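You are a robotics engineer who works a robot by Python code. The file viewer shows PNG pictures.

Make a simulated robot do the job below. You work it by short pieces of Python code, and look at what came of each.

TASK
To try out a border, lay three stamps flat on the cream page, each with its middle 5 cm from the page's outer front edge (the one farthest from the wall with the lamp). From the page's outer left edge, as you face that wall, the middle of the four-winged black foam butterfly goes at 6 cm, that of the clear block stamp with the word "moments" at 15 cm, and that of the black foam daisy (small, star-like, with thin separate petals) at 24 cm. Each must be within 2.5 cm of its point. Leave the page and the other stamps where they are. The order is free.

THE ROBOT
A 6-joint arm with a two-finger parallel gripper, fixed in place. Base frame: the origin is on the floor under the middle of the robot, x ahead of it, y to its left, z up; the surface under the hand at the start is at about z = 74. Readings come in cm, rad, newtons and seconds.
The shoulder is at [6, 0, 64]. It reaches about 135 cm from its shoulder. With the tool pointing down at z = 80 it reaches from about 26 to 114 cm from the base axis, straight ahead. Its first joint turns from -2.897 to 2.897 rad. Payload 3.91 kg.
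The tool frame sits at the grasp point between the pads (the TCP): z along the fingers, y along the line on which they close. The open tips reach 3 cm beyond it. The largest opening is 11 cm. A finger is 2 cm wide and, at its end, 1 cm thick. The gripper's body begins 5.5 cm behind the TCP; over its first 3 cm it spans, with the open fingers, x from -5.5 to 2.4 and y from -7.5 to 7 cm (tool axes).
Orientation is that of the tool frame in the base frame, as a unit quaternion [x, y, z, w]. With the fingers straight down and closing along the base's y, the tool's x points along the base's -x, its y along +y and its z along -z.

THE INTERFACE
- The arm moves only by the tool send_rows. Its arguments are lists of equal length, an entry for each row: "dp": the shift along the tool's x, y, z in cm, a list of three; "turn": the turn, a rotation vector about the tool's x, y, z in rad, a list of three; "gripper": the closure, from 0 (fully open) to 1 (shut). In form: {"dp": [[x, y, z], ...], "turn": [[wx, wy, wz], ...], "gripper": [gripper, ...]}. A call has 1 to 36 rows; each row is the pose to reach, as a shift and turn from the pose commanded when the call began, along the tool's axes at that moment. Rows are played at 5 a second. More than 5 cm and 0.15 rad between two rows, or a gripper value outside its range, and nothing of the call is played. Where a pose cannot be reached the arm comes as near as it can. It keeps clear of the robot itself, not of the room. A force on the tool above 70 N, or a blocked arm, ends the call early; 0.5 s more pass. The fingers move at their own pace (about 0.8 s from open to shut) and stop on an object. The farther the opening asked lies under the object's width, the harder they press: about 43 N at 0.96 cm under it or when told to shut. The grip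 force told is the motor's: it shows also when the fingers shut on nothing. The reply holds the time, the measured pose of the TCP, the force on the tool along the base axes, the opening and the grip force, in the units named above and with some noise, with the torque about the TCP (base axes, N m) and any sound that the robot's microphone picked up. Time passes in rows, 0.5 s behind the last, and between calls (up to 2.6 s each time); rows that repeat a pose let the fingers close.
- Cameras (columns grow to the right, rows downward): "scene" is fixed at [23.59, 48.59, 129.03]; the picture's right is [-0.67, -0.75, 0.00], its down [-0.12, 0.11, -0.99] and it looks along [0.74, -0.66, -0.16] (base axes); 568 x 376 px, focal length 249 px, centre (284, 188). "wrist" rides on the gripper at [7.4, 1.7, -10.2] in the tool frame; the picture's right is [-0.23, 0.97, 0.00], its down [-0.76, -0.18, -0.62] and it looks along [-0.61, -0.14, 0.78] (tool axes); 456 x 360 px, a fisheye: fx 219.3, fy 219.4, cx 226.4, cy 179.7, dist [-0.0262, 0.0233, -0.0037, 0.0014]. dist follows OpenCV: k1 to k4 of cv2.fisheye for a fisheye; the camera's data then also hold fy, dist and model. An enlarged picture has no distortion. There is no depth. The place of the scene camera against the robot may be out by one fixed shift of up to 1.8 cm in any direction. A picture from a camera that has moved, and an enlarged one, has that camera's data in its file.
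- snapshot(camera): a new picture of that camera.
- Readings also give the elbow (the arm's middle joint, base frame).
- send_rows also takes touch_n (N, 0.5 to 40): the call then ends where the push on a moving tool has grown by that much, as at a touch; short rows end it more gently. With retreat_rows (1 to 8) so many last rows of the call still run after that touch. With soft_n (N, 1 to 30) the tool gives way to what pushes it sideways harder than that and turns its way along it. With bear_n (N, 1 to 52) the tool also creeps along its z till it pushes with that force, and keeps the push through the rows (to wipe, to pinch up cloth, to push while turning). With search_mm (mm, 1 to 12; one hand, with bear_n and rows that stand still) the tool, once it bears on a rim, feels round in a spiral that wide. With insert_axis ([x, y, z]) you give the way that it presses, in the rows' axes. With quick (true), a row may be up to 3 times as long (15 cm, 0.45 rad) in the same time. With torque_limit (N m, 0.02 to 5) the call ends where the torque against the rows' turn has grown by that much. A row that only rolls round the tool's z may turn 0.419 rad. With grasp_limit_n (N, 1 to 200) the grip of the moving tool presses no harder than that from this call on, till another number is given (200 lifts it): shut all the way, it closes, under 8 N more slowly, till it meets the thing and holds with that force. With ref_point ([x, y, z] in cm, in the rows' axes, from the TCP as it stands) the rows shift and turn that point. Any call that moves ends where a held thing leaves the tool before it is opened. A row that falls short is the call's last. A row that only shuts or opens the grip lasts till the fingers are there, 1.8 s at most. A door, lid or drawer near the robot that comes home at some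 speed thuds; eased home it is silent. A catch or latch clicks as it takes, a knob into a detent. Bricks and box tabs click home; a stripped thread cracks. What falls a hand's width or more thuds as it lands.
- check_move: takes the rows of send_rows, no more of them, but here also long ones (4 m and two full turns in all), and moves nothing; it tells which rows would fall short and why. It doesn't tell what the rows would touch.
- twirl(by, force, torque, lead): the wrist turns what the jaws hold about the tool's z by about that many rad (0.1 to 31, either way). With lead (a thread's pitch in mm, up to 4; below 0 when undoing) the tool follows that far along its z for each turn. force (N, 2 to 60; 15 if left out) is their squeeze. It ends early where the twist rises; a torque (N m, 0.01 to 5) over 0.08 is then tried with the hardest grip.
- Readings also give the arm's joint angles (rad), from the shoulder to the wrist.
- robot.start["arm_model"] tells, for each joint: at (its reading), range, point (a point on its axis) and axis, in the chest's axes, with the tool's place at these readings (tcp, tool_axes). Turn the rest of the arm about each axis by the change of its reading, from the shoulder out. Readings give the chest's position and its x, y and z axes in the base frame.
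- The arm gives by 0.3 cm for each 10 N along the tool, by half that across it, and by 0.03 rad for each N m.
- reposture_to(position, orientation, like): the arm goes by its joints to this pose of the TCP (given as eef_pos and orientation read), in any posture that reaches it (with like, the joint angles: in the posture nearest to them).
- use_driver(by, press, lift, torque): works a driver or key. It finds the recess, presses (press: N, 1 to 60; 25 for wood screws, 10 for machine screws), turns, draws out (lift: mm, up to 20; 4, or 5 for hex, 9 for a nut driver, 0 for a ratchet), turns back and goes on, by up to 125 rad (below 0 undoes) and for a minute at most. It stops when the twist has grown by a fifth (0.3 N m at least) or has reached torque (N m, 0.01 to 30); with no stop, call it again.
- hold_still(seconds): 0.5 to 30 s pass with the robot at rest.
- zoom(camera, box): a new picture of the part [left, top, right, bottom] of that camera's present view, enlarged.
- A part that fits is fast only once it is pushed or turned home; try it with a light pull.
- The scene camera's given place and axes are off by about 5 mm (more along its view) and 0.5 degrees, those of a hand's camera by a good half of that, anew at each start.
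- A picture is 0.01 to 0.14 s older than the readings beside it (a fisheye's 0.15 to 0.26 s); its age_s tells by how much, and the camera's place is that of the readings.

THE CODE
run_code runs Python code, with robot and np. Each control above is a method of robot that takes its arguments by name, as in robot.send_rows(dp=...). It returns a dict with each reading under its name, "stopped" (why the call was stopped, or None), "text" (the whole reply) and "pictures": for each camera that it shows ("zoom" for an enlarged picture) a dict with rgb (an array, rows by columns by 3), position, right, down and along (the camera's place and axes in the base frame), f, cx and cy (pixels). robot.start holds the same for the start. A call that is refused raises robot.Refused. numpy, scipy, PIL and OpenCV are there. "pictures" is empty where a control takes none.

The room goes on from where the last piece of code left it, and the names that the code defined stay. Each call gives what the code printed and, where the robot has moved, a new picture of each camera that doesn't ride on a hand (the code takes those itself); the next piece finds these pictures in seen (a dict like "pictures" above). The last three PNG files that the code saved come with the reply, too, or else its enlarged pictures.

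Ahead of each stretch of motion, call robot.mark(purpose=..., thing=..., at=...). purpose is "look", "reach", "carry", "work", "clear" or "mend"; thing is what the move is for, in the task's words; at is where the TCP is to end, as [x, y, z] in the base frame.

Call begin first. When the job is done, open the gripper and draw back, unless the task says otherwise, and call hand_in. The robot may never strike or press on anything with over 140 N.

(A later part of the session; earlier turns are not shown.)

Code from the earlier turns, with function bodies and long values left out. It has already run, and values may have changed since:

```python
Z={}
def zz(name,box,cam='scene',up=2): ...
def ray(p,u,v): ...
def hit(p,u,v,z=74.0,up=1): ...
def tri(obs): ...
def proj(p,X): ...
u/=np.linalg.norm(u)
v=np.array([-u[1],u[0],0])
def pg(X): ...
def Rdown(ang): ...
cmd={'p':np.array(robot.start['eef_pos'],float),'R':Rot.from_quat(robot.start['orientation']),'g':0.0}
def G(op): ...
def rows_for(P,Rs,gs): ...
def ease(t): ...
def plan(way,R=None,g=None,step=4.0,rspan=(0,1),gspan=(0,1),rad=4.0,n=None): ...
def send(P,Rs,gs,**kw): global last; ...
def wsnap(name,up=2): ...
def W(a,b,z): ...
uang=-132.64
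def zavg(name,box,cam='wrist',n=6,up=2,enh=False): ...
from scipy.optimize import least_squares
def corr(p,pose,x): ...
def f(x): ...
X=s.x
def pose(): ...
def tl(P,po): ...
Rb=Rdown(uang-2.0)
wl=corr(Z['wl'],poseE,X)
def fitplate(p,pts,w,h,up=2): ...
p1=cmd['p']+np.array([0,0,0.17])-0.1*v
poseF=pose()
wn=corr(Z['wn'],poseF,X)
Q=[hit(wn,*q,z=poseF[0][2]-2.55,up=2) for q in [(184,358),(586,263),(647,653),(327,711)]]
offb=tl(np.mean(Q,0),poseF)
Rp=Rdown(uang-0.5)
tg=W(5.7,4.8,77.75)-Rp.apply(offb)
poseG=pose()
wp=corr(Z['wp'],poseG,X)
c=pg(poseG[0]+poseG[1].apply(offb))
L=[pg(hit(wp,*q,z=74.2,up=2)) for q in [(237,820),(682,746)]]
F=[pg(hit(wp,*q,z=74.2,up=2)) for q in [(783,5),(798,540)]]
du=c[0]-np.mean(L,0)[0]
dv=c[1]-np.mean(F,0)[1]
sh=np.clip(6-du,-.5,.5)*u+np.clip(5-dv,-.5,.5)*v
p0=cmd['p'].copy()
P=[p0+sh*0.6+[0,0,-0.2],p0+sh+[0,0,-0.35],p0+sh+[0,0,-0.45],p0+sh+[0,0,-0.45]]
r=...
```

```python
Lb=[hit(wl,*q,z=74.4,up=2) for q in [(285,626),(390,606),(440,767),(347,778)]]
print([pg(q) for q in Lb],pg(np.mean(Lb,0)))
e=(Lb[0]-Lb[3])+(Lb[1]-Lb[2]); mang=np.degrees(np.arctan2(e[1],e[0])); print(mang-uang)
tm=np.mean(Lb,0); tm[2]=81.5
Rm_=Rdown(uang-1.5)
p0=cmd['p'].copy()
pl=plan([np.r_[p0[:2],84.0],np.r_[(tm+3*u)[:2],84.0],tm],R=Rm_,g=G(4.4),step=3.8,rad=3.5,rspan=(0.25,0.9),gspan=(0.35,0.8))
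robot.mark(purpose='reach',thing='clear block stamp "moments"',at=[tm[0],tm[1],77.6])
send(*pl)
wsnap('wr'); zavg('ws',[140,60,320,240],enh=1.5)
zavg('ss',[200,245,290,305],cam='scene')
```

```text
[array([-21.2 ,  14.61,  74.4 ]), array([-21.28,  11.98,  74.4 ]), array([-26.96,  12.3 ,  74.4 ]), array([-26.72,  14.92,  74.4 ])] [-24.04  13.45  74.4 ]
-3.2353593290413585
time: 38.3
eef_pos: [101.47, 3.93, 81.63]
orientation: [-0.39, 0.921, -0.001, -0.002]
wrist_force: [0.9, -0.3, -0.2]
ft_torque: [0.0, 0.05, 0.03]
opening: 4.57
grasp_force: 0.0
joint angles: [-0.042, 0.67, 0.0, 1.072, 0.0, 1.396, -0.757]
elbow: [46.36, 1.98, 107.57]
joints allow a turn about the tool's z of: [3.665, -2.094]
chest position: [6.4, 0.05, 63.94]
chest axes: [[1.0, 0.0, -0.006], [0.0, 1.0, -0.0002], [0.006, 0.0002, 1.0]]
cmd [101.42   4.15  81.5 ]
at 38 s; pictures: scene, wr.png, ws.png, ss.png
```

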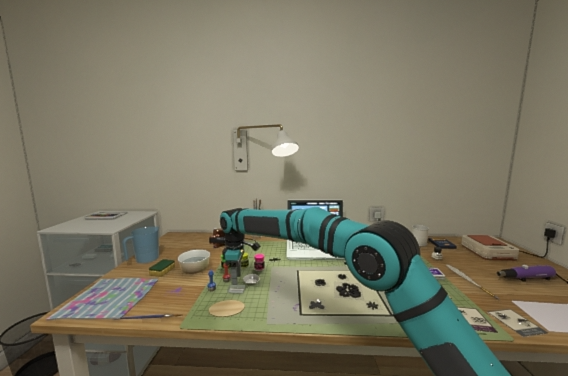

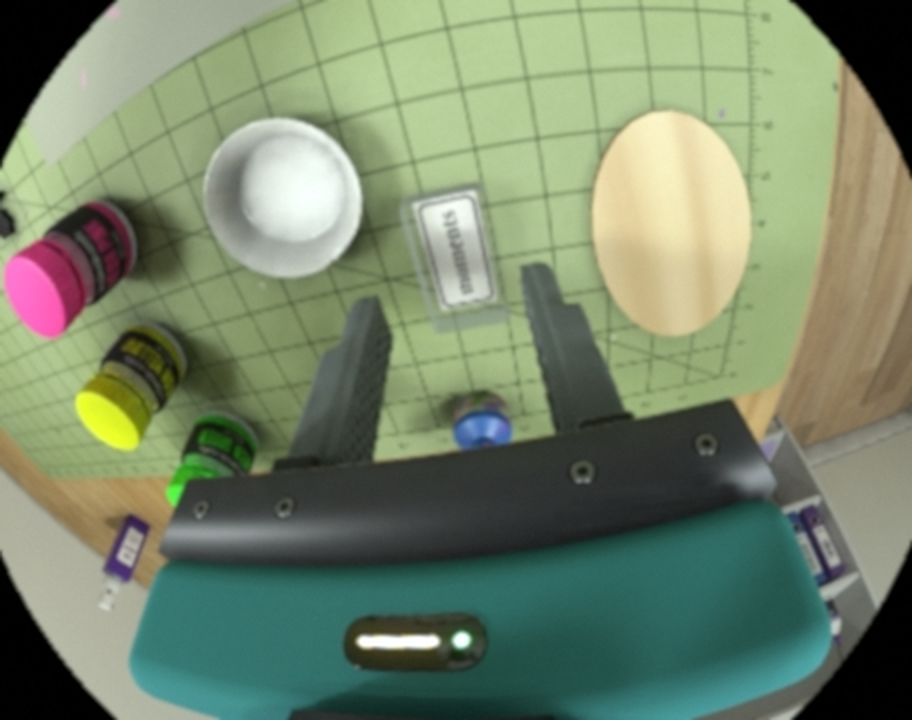

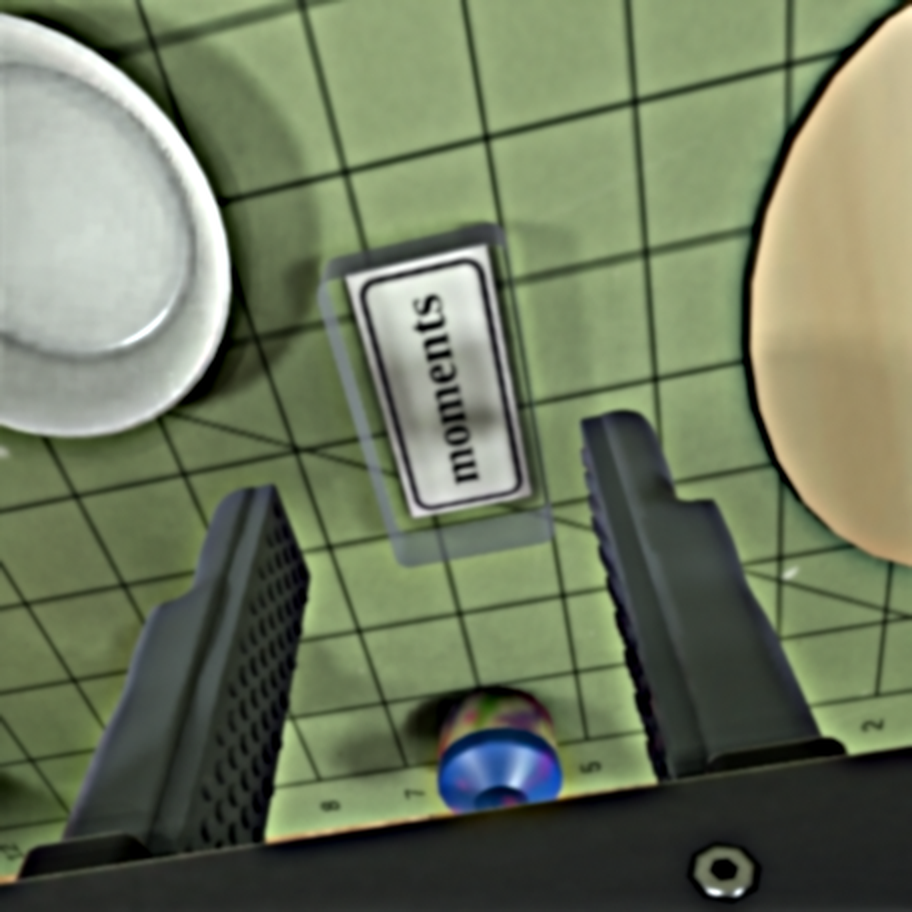

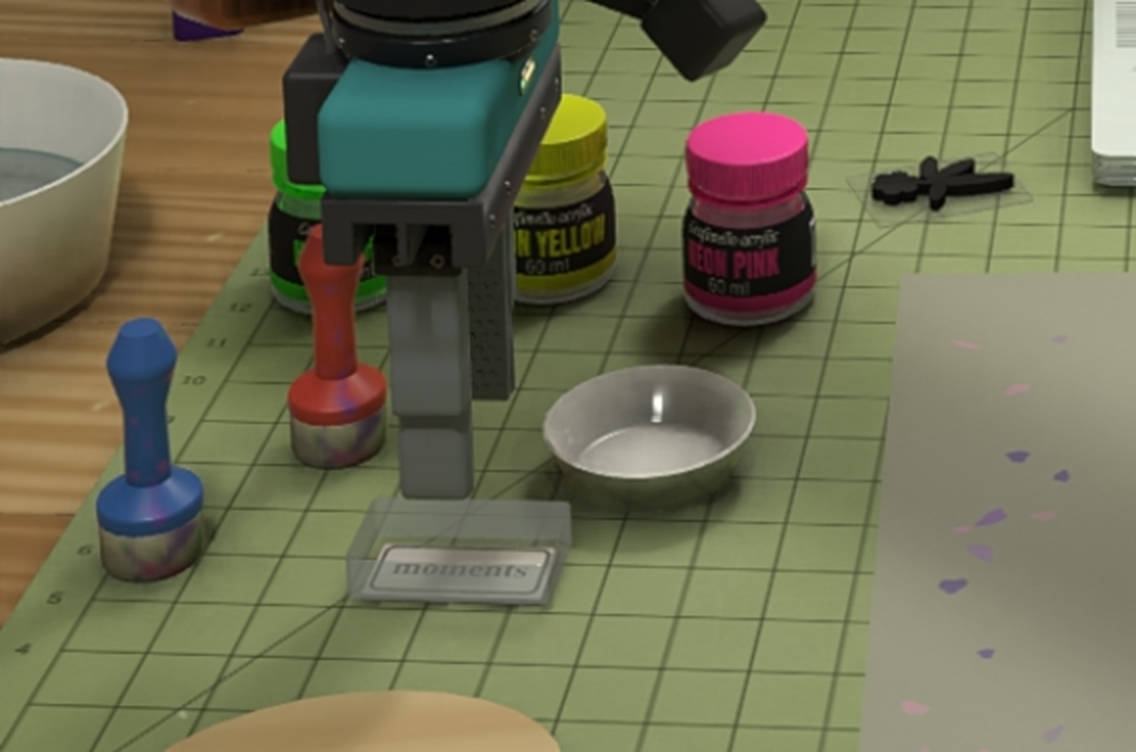

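```python
poseH=pose(); ws=corr(Z['ws'],poseH,X)
Lb=[hit(ws,*q,z=74.45,up=2) for q in [(345,277),(487,245),(530,495),(414,516)]]
Tp=[hit(ws,*q,z=75.7,up=2) for q in [(318,285),(505,243),(553,541),(402,567)]]
print([tl(q,poseH) for q in Lb],[tl(q,poseH) for q in Tp])
Mc=(np.mean(Lb,0)+np.mean(Tp,0))/2; print(tl(Mc,poseH),pg(Mc))
assert np.linalg.norm(tl(Mc,poseH)[:2])<1.0
p0=cmd['p'].copy()
zs=[81.1,80.3,79.4,78.6,78.0,77.65,77.5]
P=[np.r_[(p0+(Mc-p0)*ease(min(1,(i+1)/3)))[:2],z_] for i,z_ in enumerate(zs)]
robot.mark(purpose='reach',thing='clear block stamp "moments"',at=[Mc[0],Mc[1],77.65])
r=send(P,[Rm_]*len(P),[G(4.4)]*len(P),touch_n=2.5)
if not r['stopped'] and 'touch' not in r['text']:
    r=send([cmd['p']]*4,[Rm_]*4,[G(2.1)]*4,grasp_limit_n=12)
zavg('wt',[150,70,310,230],enh=1.5)
zavg('st',[200,255,275,305],cam='scene')
```

```text
[array([ 2.56, -1.13,  7.19]), array([2.52, 1.53, 7.19]), array([-2.78,  1.41,  7.17]), array([-2.72, -1.14,  7.17])] [array([ 2.9 , -1.41,  5.94]), array([2.85, 1.84, 5.94]), array([-3.21,  1.72,  5.92]), array([-3.14, -1.49,  5.92])]
[-0.13  0.17  6.55] [-24.01  13.48  75.08]
time: 40.5
eef_pos: [101.47, 4.13, 77.74]
orientation: [-0.39, 0.921, 0.0, -0.003]
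wrist_force: [0.0, 0.1, -0.4]
ft_torque: [-0.02, 0.0, 0.05]
opening: 4.37
grasp_force: 0.0
joint angles: [-0.042, 0.681, 0.0, 1.127, -0.002, 1.333, -0.756]
elbow: [46.73, 1.55, 107.28]
joints allow a turn about the tool's z of: [3.665, -2.269]
chest position: [6.4, 0.05, 63.94]
chest axes: [[1.0, 0.0, -0.0061], [0.0, 1.0, -0.0002], [0.0061, 0.0002, 1.0]]
cmd [101.42   4.11  77.5 ]
time: 43.5
eef_pos: [101.43, 4.11, 77.77]
orientation: [-0.39, 0.921, -0.002, -0.003]
wrist_force: [0.3, 0.0, 0.0]
mean force: [0.03, 0.0, -0.08]
ft_torque: [-0.04, 0.01, 0.03]
opening: 2.26
grasp_force: 0.0
joint angles: [-0.044, 0.679, 0.0, 1.131, -0.003, 1.332, -0.756]
elbow: [46.77, 1.93, 107.32]
joints allow a turn about the tool's z of: [3.665, -2.269]
chest position: [6.4, 0.05, 63.94]
chest axes: [[1.0, 0.0, -0.0061], [0.0, 1.0, -0.0002], [0.0061, 0.0002, 1.0]]
cmd [101.42   4.11  77.5 ]
at 44 s; pictures: scene, wt.png, st.png
```

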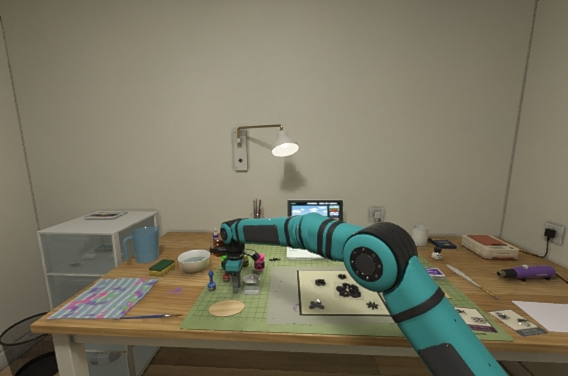

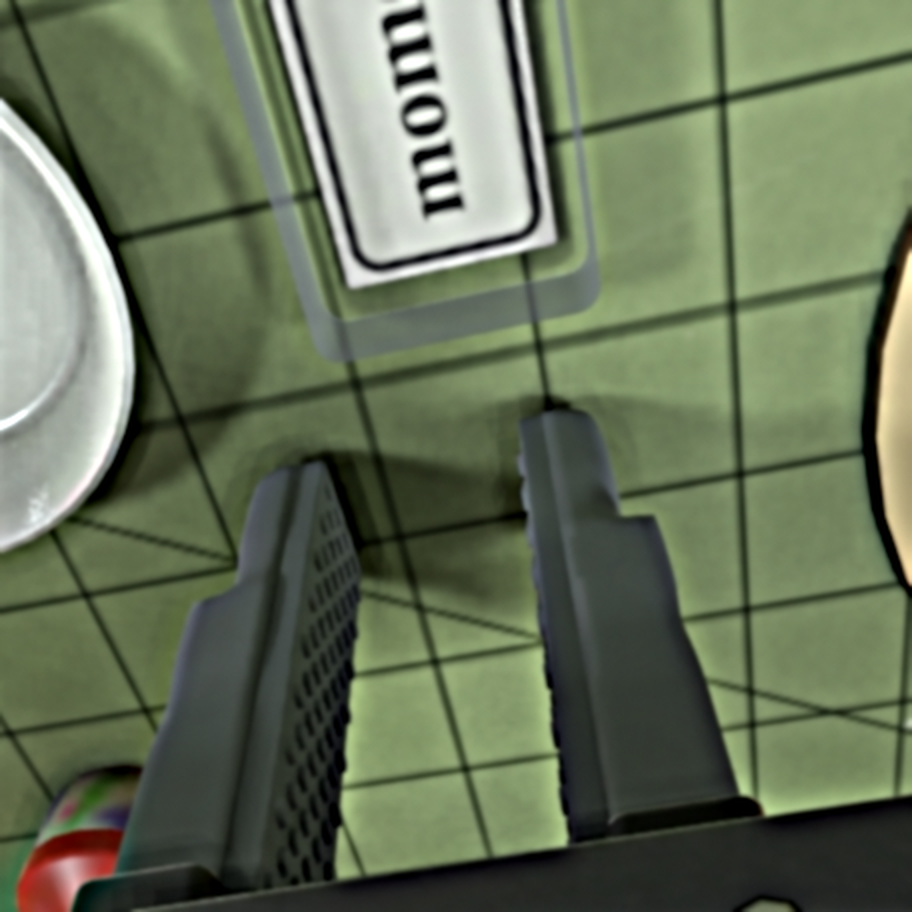

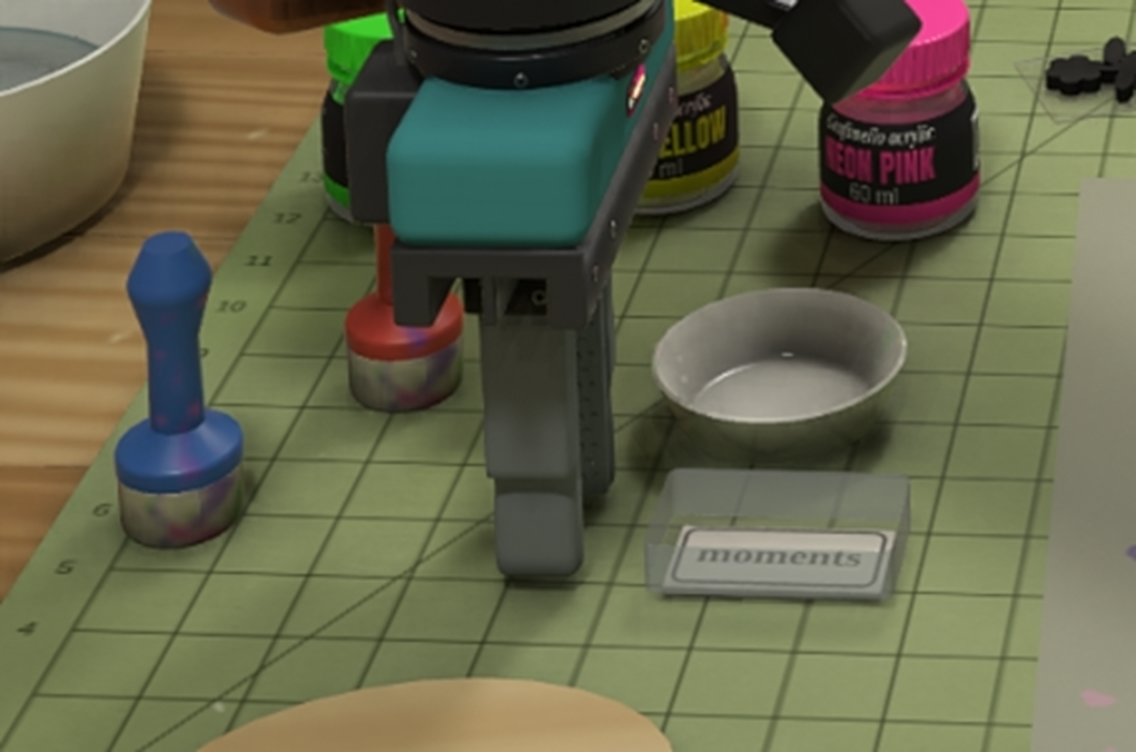

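```python
wsnap('wu'); zavg('wv',[90,5,310,200],enh=1.5)
zavg('su',[222,268,272,302],cam='scene')
print(last['text'])
```

```text
time: 43.5
eef_pos: [101.43, 4.11, 77.77]
orientation: [-0.39, 0.921, -0.002, -0.003]
wrist_force: [0.3, 0.0, 0.0]
mean force: [0.03, 0.0, -0.08]
ft_torque: [-0.04, 0.01, 0.03]
opening: 2.26
grasp_force: 0.0
joint angles: [-0.044, 0.679, 0.0, 1.131, -0.003, 1.332, -0.756]
elbow: [46.77, 1.93, 107.32]
joints allow a turn about the tool's z of: [3.665, -2.269]
chest position: [6.4, 0.05, 63.94]
chest axes: [[1.0, 0.0, -0.0061], [0.0, 1.0, -0.0002], [0.0061, 0.0002, 1.0]]
at 44 s; pictures: wu.png, wv.png, su.png
```

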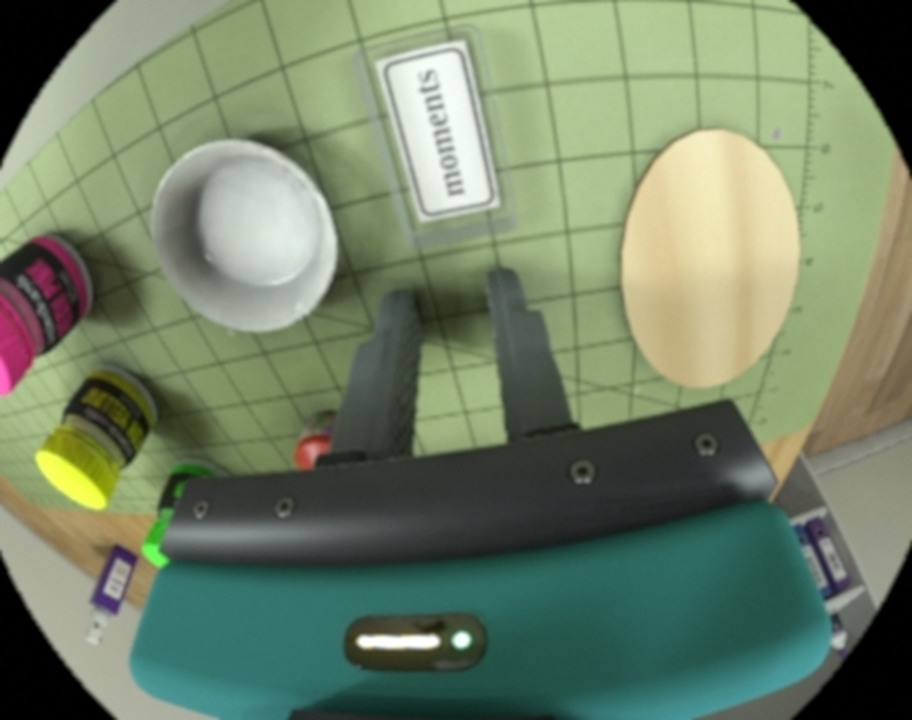

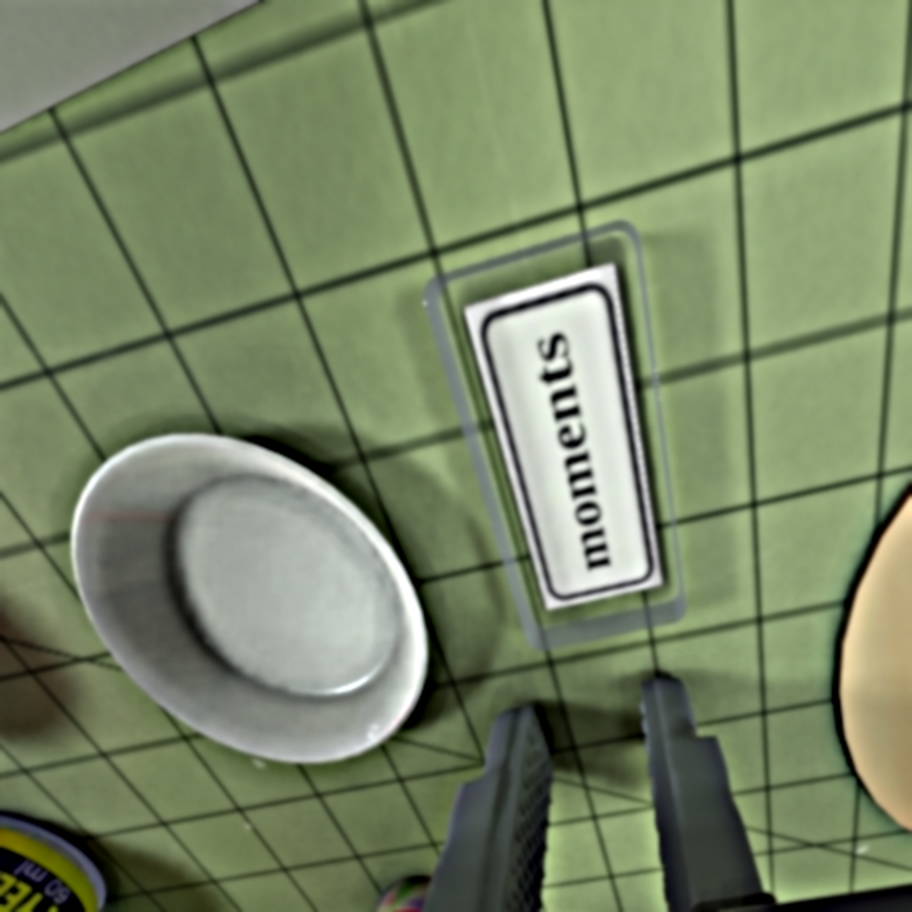

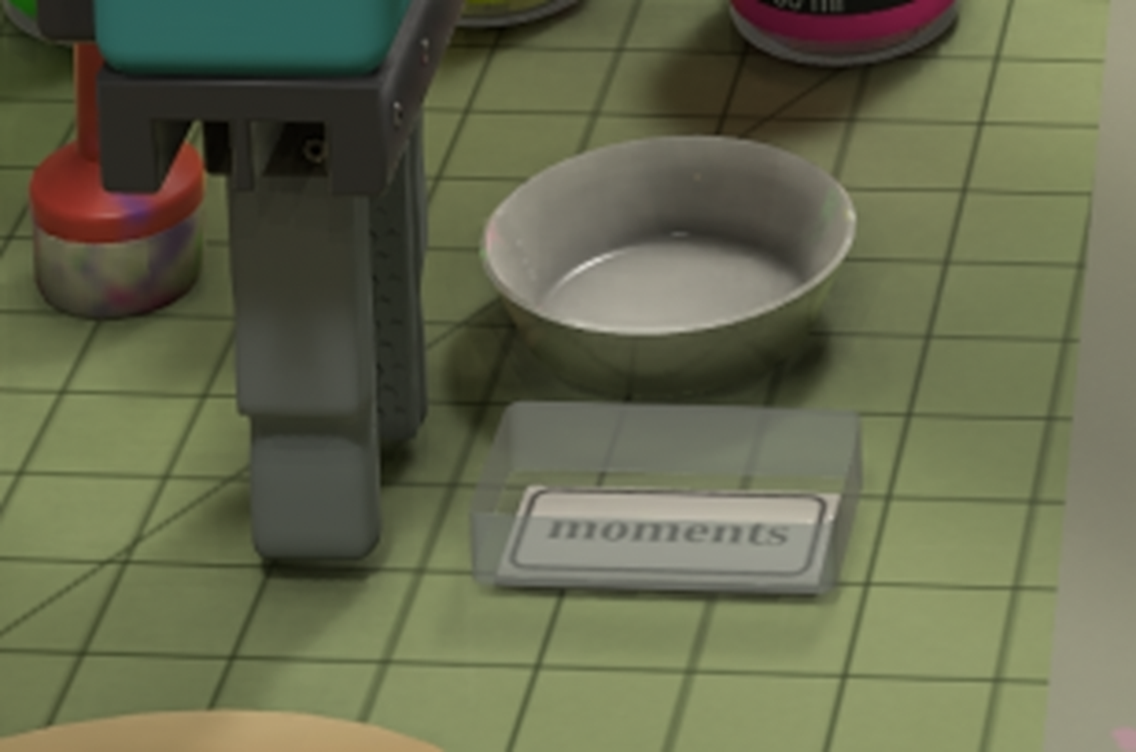

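```python
poseI=pose(); wv=corr(Z['wv'],poseI,X)
Lb=[hit(wv,*q,z=74.45,up=2) for q in [(465,309),(615,264),(664,585),(548,610)]]
Tp=[hit(wv,*q,z=75.7,up=2) for q in [(421,288),(636,217),(688,617),(536,653)]]
print([tl(q,poseI) for q in Lb],[tl(q,poseI) for q in Tp])
Mc=(np.mean(Lb,0)+np.mean(Tp,0))/2; print(tl(Mc,poseI),pg(Mc))
e=(Lb[0]-Lb[3])+(Lb[1]-Lb[2]); mang=np.degrees(np.arctan2(e[1],e[0])); print(mang-uang)
rim=[(72,545),(105,465),(190,433),(290,462),(380,535),(428,650),(400,730),(310,763),(200,735),(110,650)]
for h in (75.8,76.1,76.4):
    Rr=np.array([tl(hit(wv,*q,z=h,up=2),poseI)[:2] for q in rim])
    s=least_squares(lambda x:np.linalg.norm(Rr-x[:2],axis=1)-x[2],[4,-6,3]); print(h,s.x,np.abs(s.fun).max())
rs=[(482,245),(560,320),(650,333),(780,305),(857,215),(790,150),(700,136),(560,168)]
for h in (75.8,76.1,76.4):
    Rr=np.array([pg(hit(Z['su'],*q,z=h,up=2))[:2] for q in rs])
    s=least_squares(lambda x:np.linalg.norm(Rr-x[:2],axis=1)-x[2],[-19,19,3]); print(h,s.x,np.abs(s.fun).max())
```

```text
[array([ 8.44, -0.47,  3.38]), array([8.41, 2.16, 3.38]), array([3.02, 2.13, 3.34]), array([ 3.06, -0.51,  3.34])] [array([ 8.75, -0.84,  2.13]), array([8.77, 2.51, 2.13]), array([2.7 , 2.46, 2.09]), array([ 2.65, -0.82,  2.09])]
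[5.72 0.83 2.73] [-18.29  12.52  75.08]
-1.8704234348001592
75.8 [ 4.52 -6.22  3.43] 0.04382239626987783
76.1 [ 4.6  -6.02  3.34] 0.04272508150149257
76.4 [ 4.68 -5.82  3.26] 0.04162776724924866
75.8 [-18.68  20.3    3.45] 0.10578156491506308
76.1 [-18.6   19.76   3.43] 0.10518539457086185
76.4 [-18.52  19.23   3.41] 0.10458921888004591
at 44 s; pictures: none, as the robot has not moved
```

```python
p0=cmd['p'].copy()
g2=Mc+Rm_.apply([0.25,0.05,0]); g2[2]=77.5
robot.mark(purpose='mend',thing='clear block stamp "moments"',at=[g2[0],g2[1],77.7])
pl=plan([np.r_[p0[:2],80.6],np.r_[g2[:2],80.6],np.r_[g2[:2],79.3]],g=G(4.2),step=1.7,rad=1.2,gspan=(0.2,0.45))
send(*pl)
po=pose(); print(tl(Mc,po))
zavg('ww',[140,60,320,240],enh=1.5)
zavg('sw',[222,268,272,302],cam='scene')
```

```text
time: 45.7
eef_pos: [96.87, 0.43, 79.52]
orientation: [-0.39, 0.921, -0.001, -0.002]
wrist_force: [0.1, 0.7, -0.4]
ft_torque: [-0.01, 0.0, -0.01]
opening: 4.18
grasp_force: 0.0
joint angles: [-0.005, 0.579, 0.0, 1.265, -0.002, 1.293, -0.794]
elbow: [42.32, 0.05, 111.34]
joints allow a turn about the tool's z of: [3.665, -2.094]
chest position: [6.38, 0.04, 63.94]
chest axes: [[1.0, 0.0, -0.0057], [0.0, 1.0, 0.0], [0.0057, 0.0, 1.0]]
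cmd [96.63  0.42 79.3 ]
[-0.09  0.11  4.44]
at 46 s; pictures: scene, ww.png, sw.png
```

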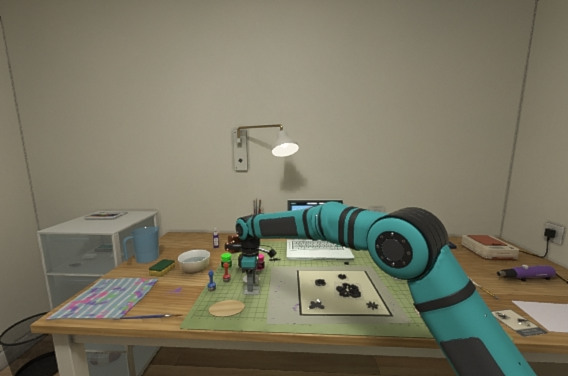

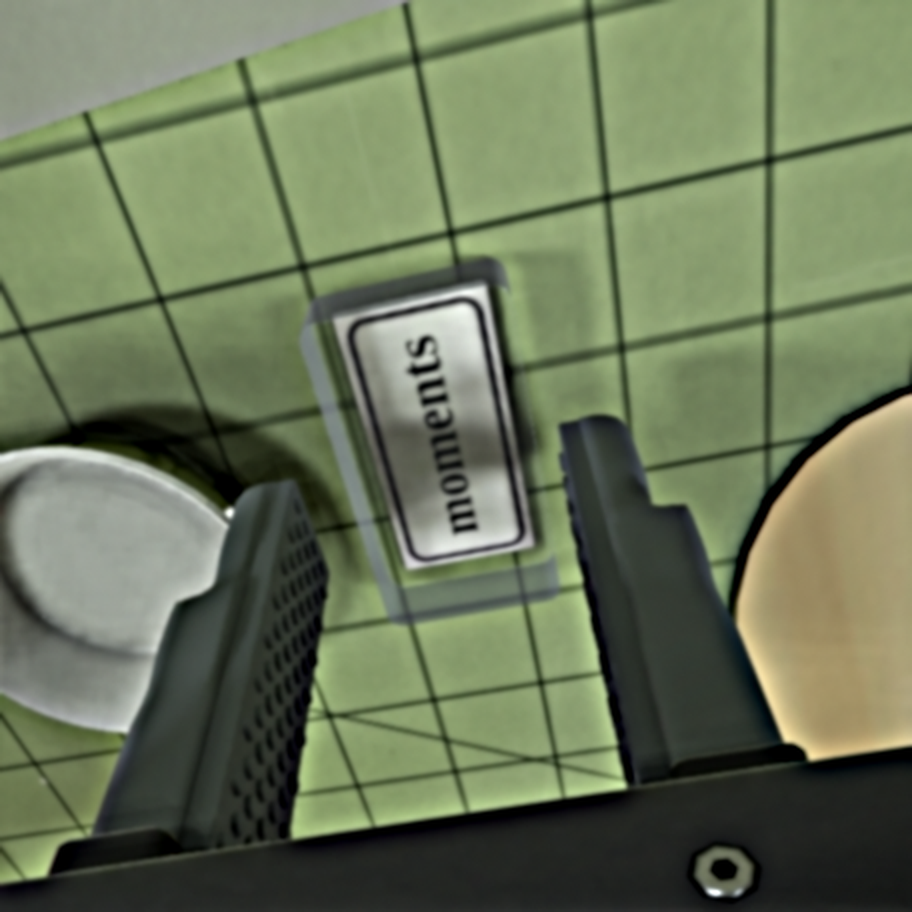

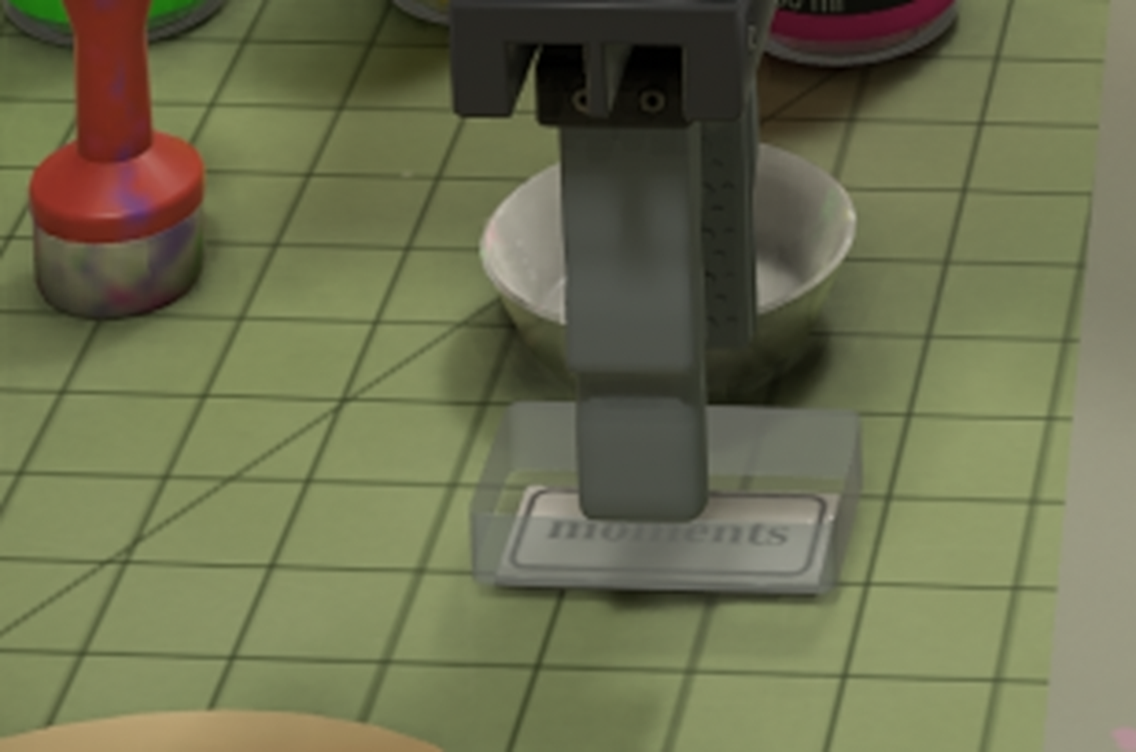

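```python
po=pose(); ww=corr(Z['ww'],po,X)
Lb=[hit(ww,*q,z=74.45,up=2) for q in [(333,318),(486,284),(536,545),(407,569)]]
print([tl(q,po) for q in Lb], tl(np.mean(Lb,0),po))
c=tl(np.mean(Lb,0),po); assert abs(c[1])<0.35
p0=cmd['p'].copy(); sh=Rm_.apply([0,c[1],0])
P=[np.r_[(p0+sh)[:2],z_] for z_ in (78.9,78.4,77.9,77.55,77.35)]
r=send(P,[Rm_]*5,[cmd['g']]*5,touch_n=2.5)
zavg('wx',[140,60,320,240],enh=1.5)
zavg('sx',[222,268,272,302],cam='scene')
```

```text
[array([ 2.63, -1.13,  5.08]), array([2.6 , 1.47, 5.08]), array([-2.63,  1.44,  5.06]), array([-2.62, -1.19,  5.06])] [-0.    0.14  5.07]
time: 47.1
eef_pos: [96.54, 0.44, 77.62]
orientation: [-0.39, 0.921, -0.001, -0.002]
wrist_force: [0.0, -0.2, -1.1]
ft_torque: [-0.01, 0.04, -0.02]
opening: 4.18
grasp_force: 0.0
joint angles: [-0.005, 0.585, 0.0, 1.293, -0.002, 1.26, -0.792]
elbow: [42.5, 0.25, 110.69]
joints allow a turn about the tool's z of: [3.665, -2.094]
chest position: [6.37, 0.04, 63.94]
chest axes: [[1.0, 0.0, -0.0057], [0.0, 1.0, 0.0], [0.0057, 0.0, 1.0]]
cmd [96.53  0.52 77.35]
at 47 s; pictures: scene, wx.png, sx.png
```

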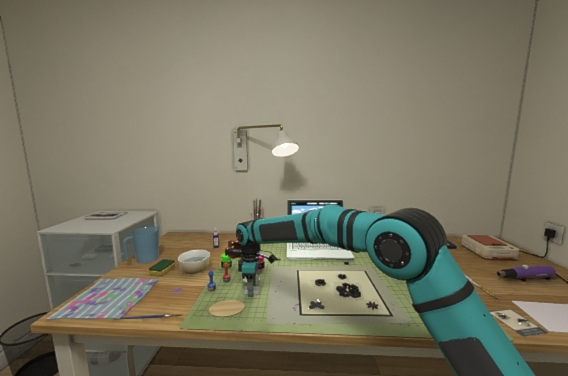

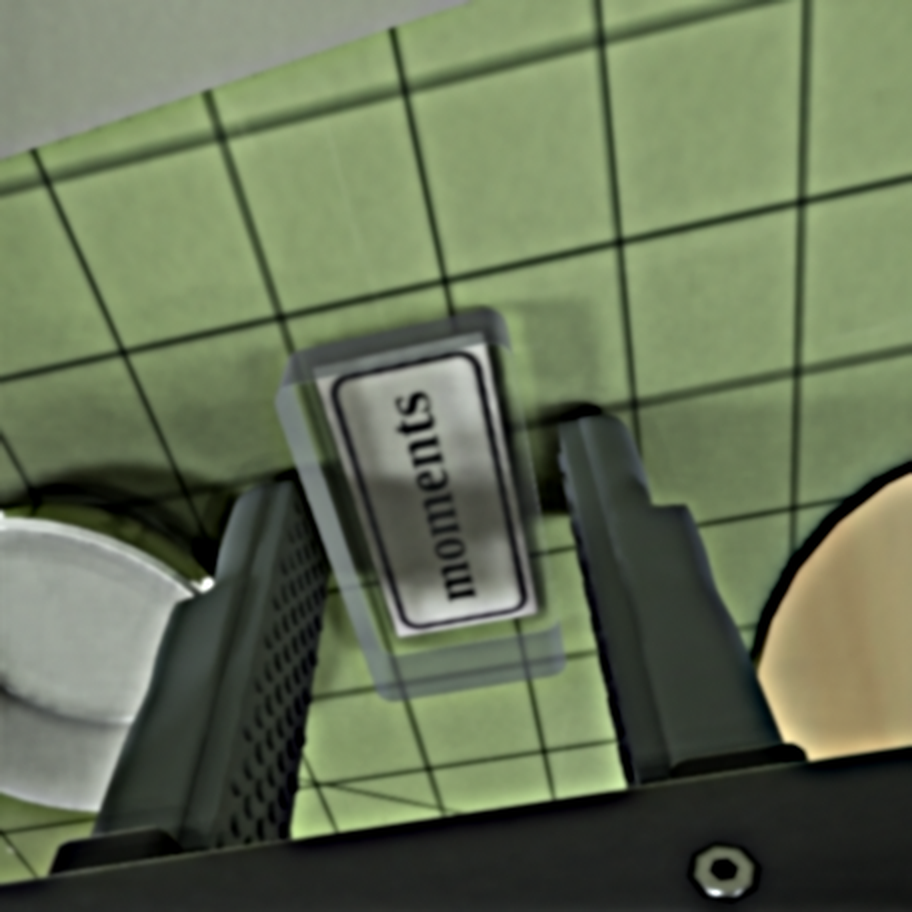

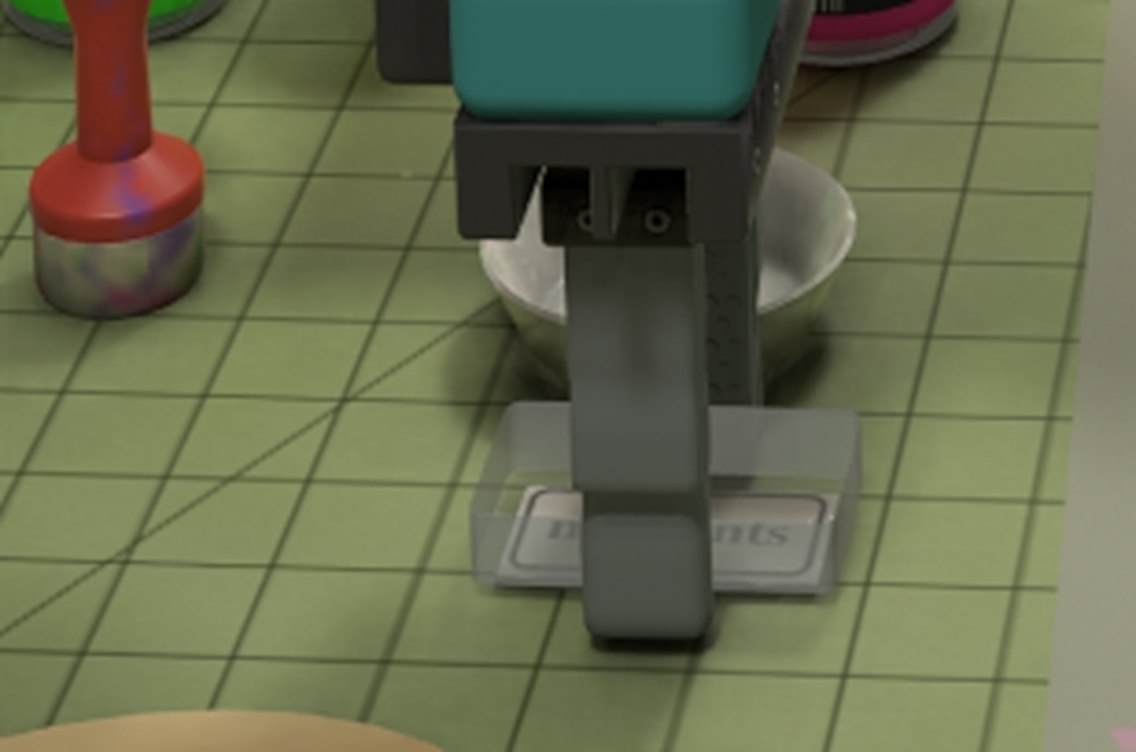

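```python
robot.mark(purpose='reach',thing='clear block stamp "moments"',at=[cmd['p'][0],cmd['p'][1],77.6])
r=send([cmd['p']]*4,[Rm_]*4,[G(2.5)]*4,grasp_limit_n=7)
zavg('wy',[140,60,320,240],enh=1.5)
zavg('sy',[222,268,272,302],cam='scene')
```

```text
time: 48.7
eef_pos: [96.56, 0.42, 77.63]
orientation: [-0.389, 0.921, 0.001, 0.001]
wrist_force: [0.3, 0.3, 0.1]
mean force: [-0.04, 0.01, 0.28]
ft_torque: [0.0, 0.01, -0.01]
opening: 3.35
grasp_force: 7.7
joint angles: [-0.003, 0.585, 0.0, 1.295, 0.003, 1.257, -0.796]
elbow: [42.35, 0.16, 110.99]
joints allow a turn about the tool's z of: [3.665, -2.094]
chest position: [6.37, 0.04, 63.94]
chest axes: [[1.0, 0.0, -0.0056], [0.0, 1.0, 0.0], [0.0056, 0.0, 1.0]]
cmd [96.53  0.52 77.35]
at 49 s; pictures: scene, wy.png, sy.png
```

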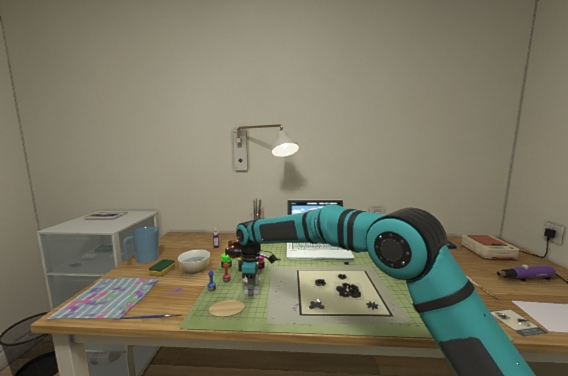

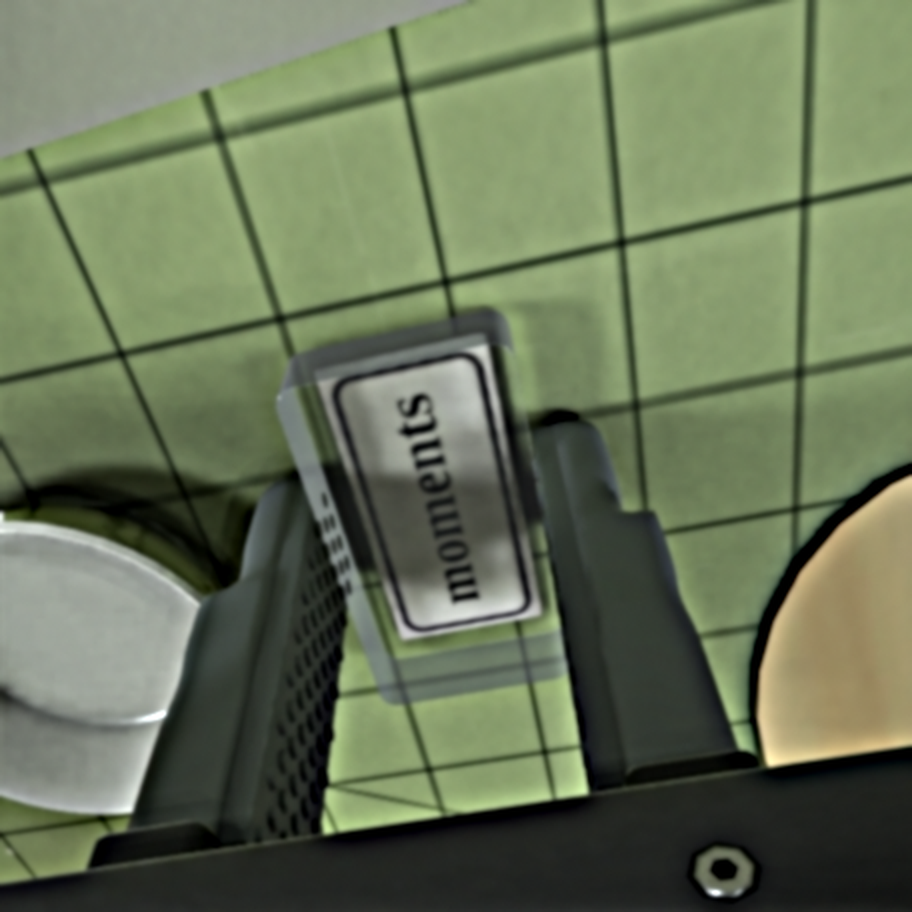

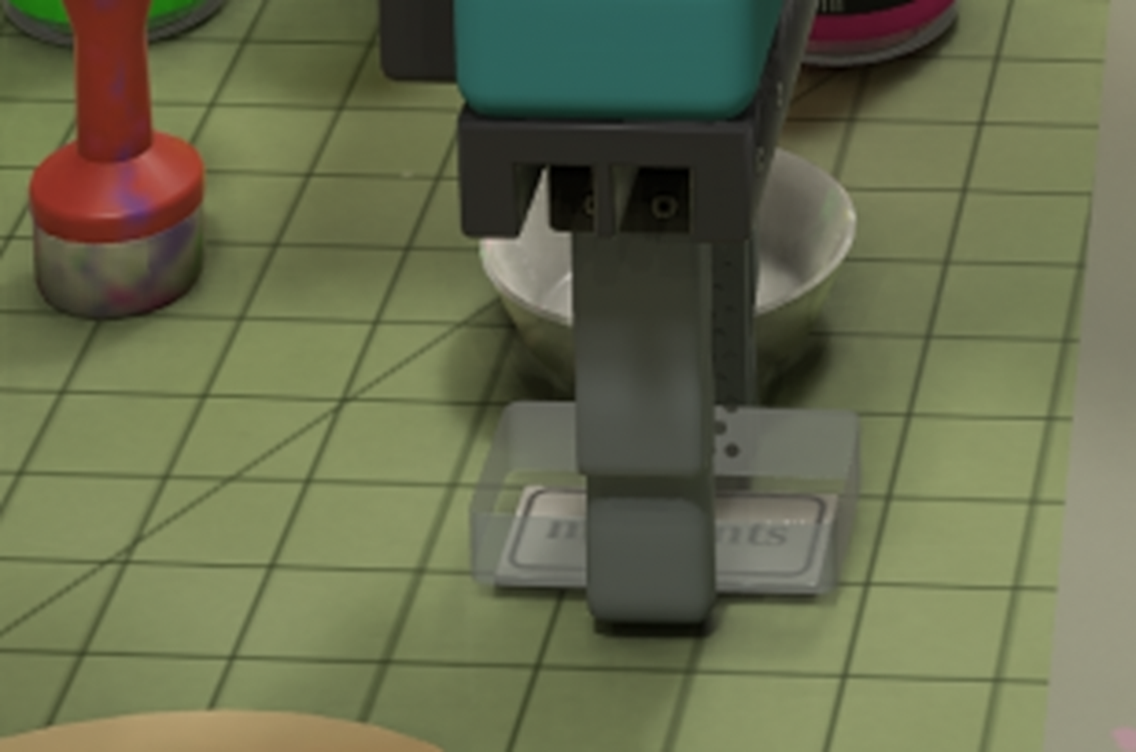

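```python
poseJ=pose(); wy=corr(Z['wy'],poseJ,X)
Lb=[hit(wy,*q,z=74.45,up=2) for q in [(318,379),(487,345),(542,614),(401,639)]]
offm=tl(np.mean(Lb,0),poseJ); print(offm); offm[2]=0
Rq=Rdown(uang-0.5)
tg=W(14.4,4.75,77.9)-Rq.apply(offm)
p0=cmd['p'].copy()
robot.mark(purpose='carry',thing='clear block stamp "moments"',at=[tg[0],tg[1],77.7])
send(*plan([np.r_[p0[:2],82.5],np.r_[tg[:2],82.5],tg],R=Rq,step=3.0,rad=3.0,rspan=(0.2,0.8)))
wsnap('wz'); zavg('wA',[140,60,320,240],enh=1.5)
zavg('sA',[290,275,400,325],cam='scene')
```

```text
[-0.28  0.03  3.18]
time: 54.3
eef_pos: [68.8, -18.49, 78.1]
orientation: [-0.396, 0.918, 0.0, -0.003]
wrist_force: [-0.3, -0.6, -0.7]
ft_torque: [0.02, -0.02, 0.0]
opening: 3.35
grasp_force: 7.5
joint angles: [0.284, 0.18, 0.0, 1.899, 0.0, 1.065, -1.1]
elbow: [20.61, -4.23, 121.61]
joints allow a turn about the tool's z of: [4.014, -1.92]
chest position: [6.29, -0.05, 63.88]
chest axes: [[1.0, 0.0, -0.0037], [0.0, 1.0, 0.0008], [0.0037, -0.0008, 1.0]]
cmd [ 68.81 -18.45  77.9 ]
at 54 s; pictures: scene, wz.png, wA.png, sA.png
```

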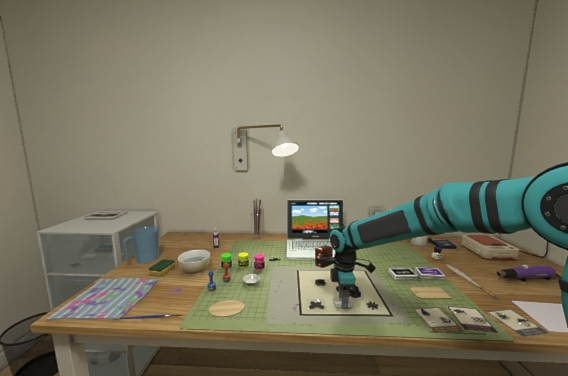

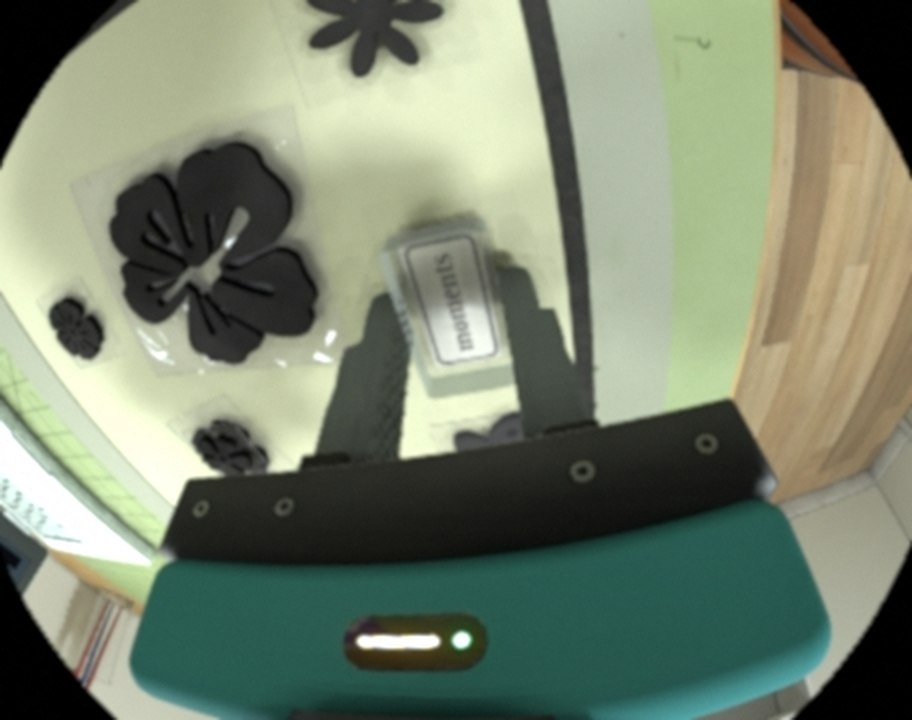

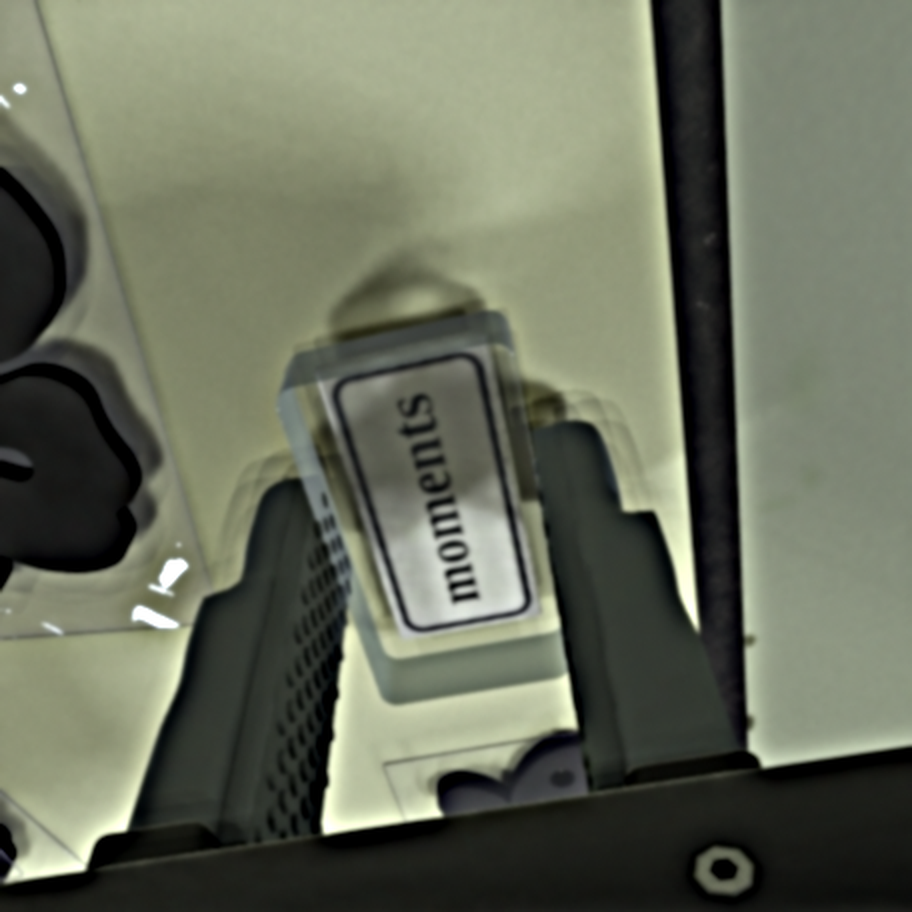

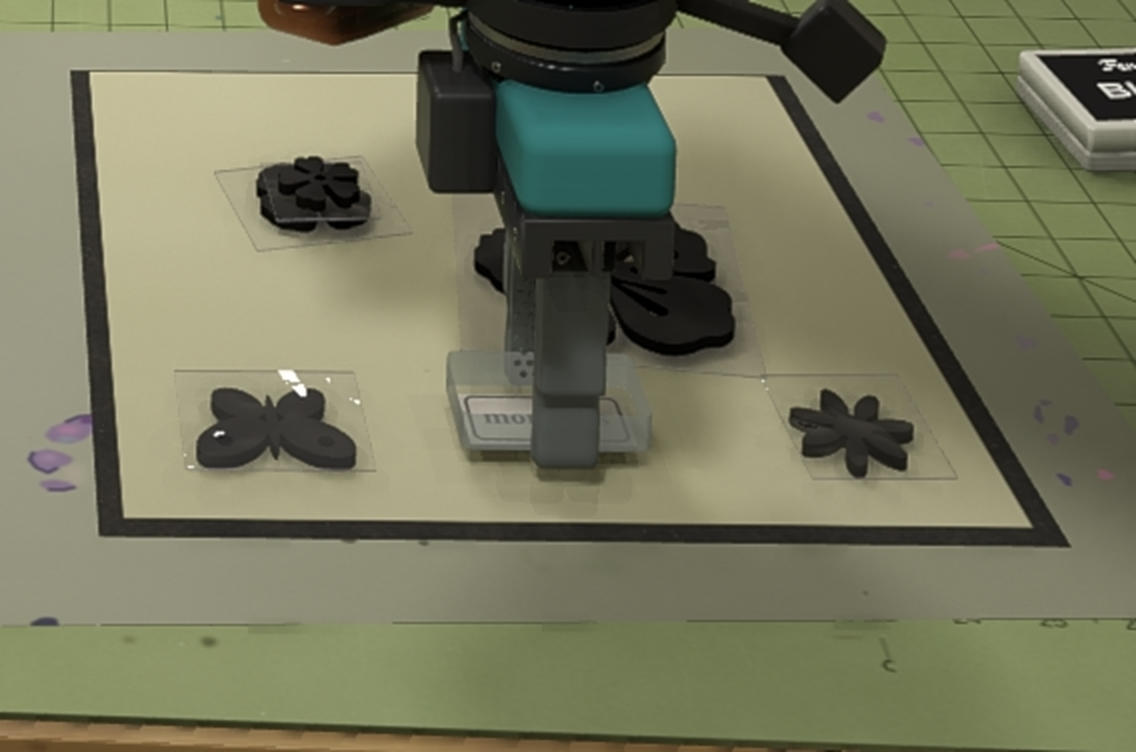

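```python
c=pg(np.mean([hit(Z['sA'],*q,z=74.3+0.45+1.5,up=2) for q in [(447,352),(632,355),(652,413),(457,410)]],0))/1.015; print(c)
po=pose(); wA=corr(Z['wA'],po,X)
F=[pg(hit(wA,*q,z=74.2,up=2)) for q in [(721,5),(746,700)]]; cc=pg(po[0]+po[1].apply(offm)); print(cc,F)
p0=cmd['p'].copy()
P=[p0+[0,0,-0.2],p0+[0,0,-0.35],p0+[0,0,-0.43]]
r=send(P,[Rq]*3,[cmd['g']]*3,touch_n=2.0)
if r['eef_pos'][2]<77.85:
    robot.mark(purpose='clear',thing='clear block stamp "moments"',at=[cmd['p'][0],cmd['p'][1],90])
    r=send([cmd['p']]*3,[Rq]*3,[G(3.9),G(4.6),G(4.6)])
zavg('wB',[140,60,320,240],enh=1.5)
zavg('sB',[290,275,400,325],cam='scene')
```

```text
[15.04  5.24 75.12]
[14.43  4.77 78.1 ] [array([20.27, -0.35, 74.2 ]), array([ 7.94, -0.25, 74.2 ])]
time: 55.3
eef_pos: [68.89, -18.29, 77.59]
orientation: [-0.396, 0.918, 0.0, -0.003]
wrist_force: [0.1, -0.3, 0.3]
ft_torque: [-0.03, -0.01, 0.0]
opening: 3.35
grasp_force: 7.5
joint angles: [0.284, 0.183, 0.0, 1.902, 0.0, 1.058, -1.1]
elbow: [20.91, -4.18, 121.32]
joints allow a turn about the tool's z of: [4.014, -1.92]
chest position: [6.29, -0.05, 63.87]
chest axes: [[1.0, 0.0, -0.0037], [0.0, 1.0, 0.0008], [0.0037, -0.0008, 1.0]]
cmd [ 68.81 -18.45  77.47]
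time: 56.2
eef_pos: [68.87, -18.45, 77.72]
orientation: [-0.397, 0.918, -0.001, -0.001]
wrist_force: [0.3, 0.5, 0.2]
mean force: [0.01, -0.01, -0.36]
ft_torque: [0.0, 0.02, -0.01]
opening: 4.55
grasp_force: 0.0
joint angles: [0.284, 0.183, 0.0, 1.904, -0.003, 1.051, -1.098]
elbow: [20.91, -4.18, 121.32]
joints allow a turn about the tool's z of: [4.014, -1.92]
chest position: [6.29, -0.05, 63.87]
chest axes: [[1.0, 0.0, -0.0037], [0.0, 1.0, 0.0008], [0.0037, -0.0008, 1.0]]
cmd [ 68.81 -18.45  77.47]
at 56 s; pictures: scene, wB.png, sB.png
```

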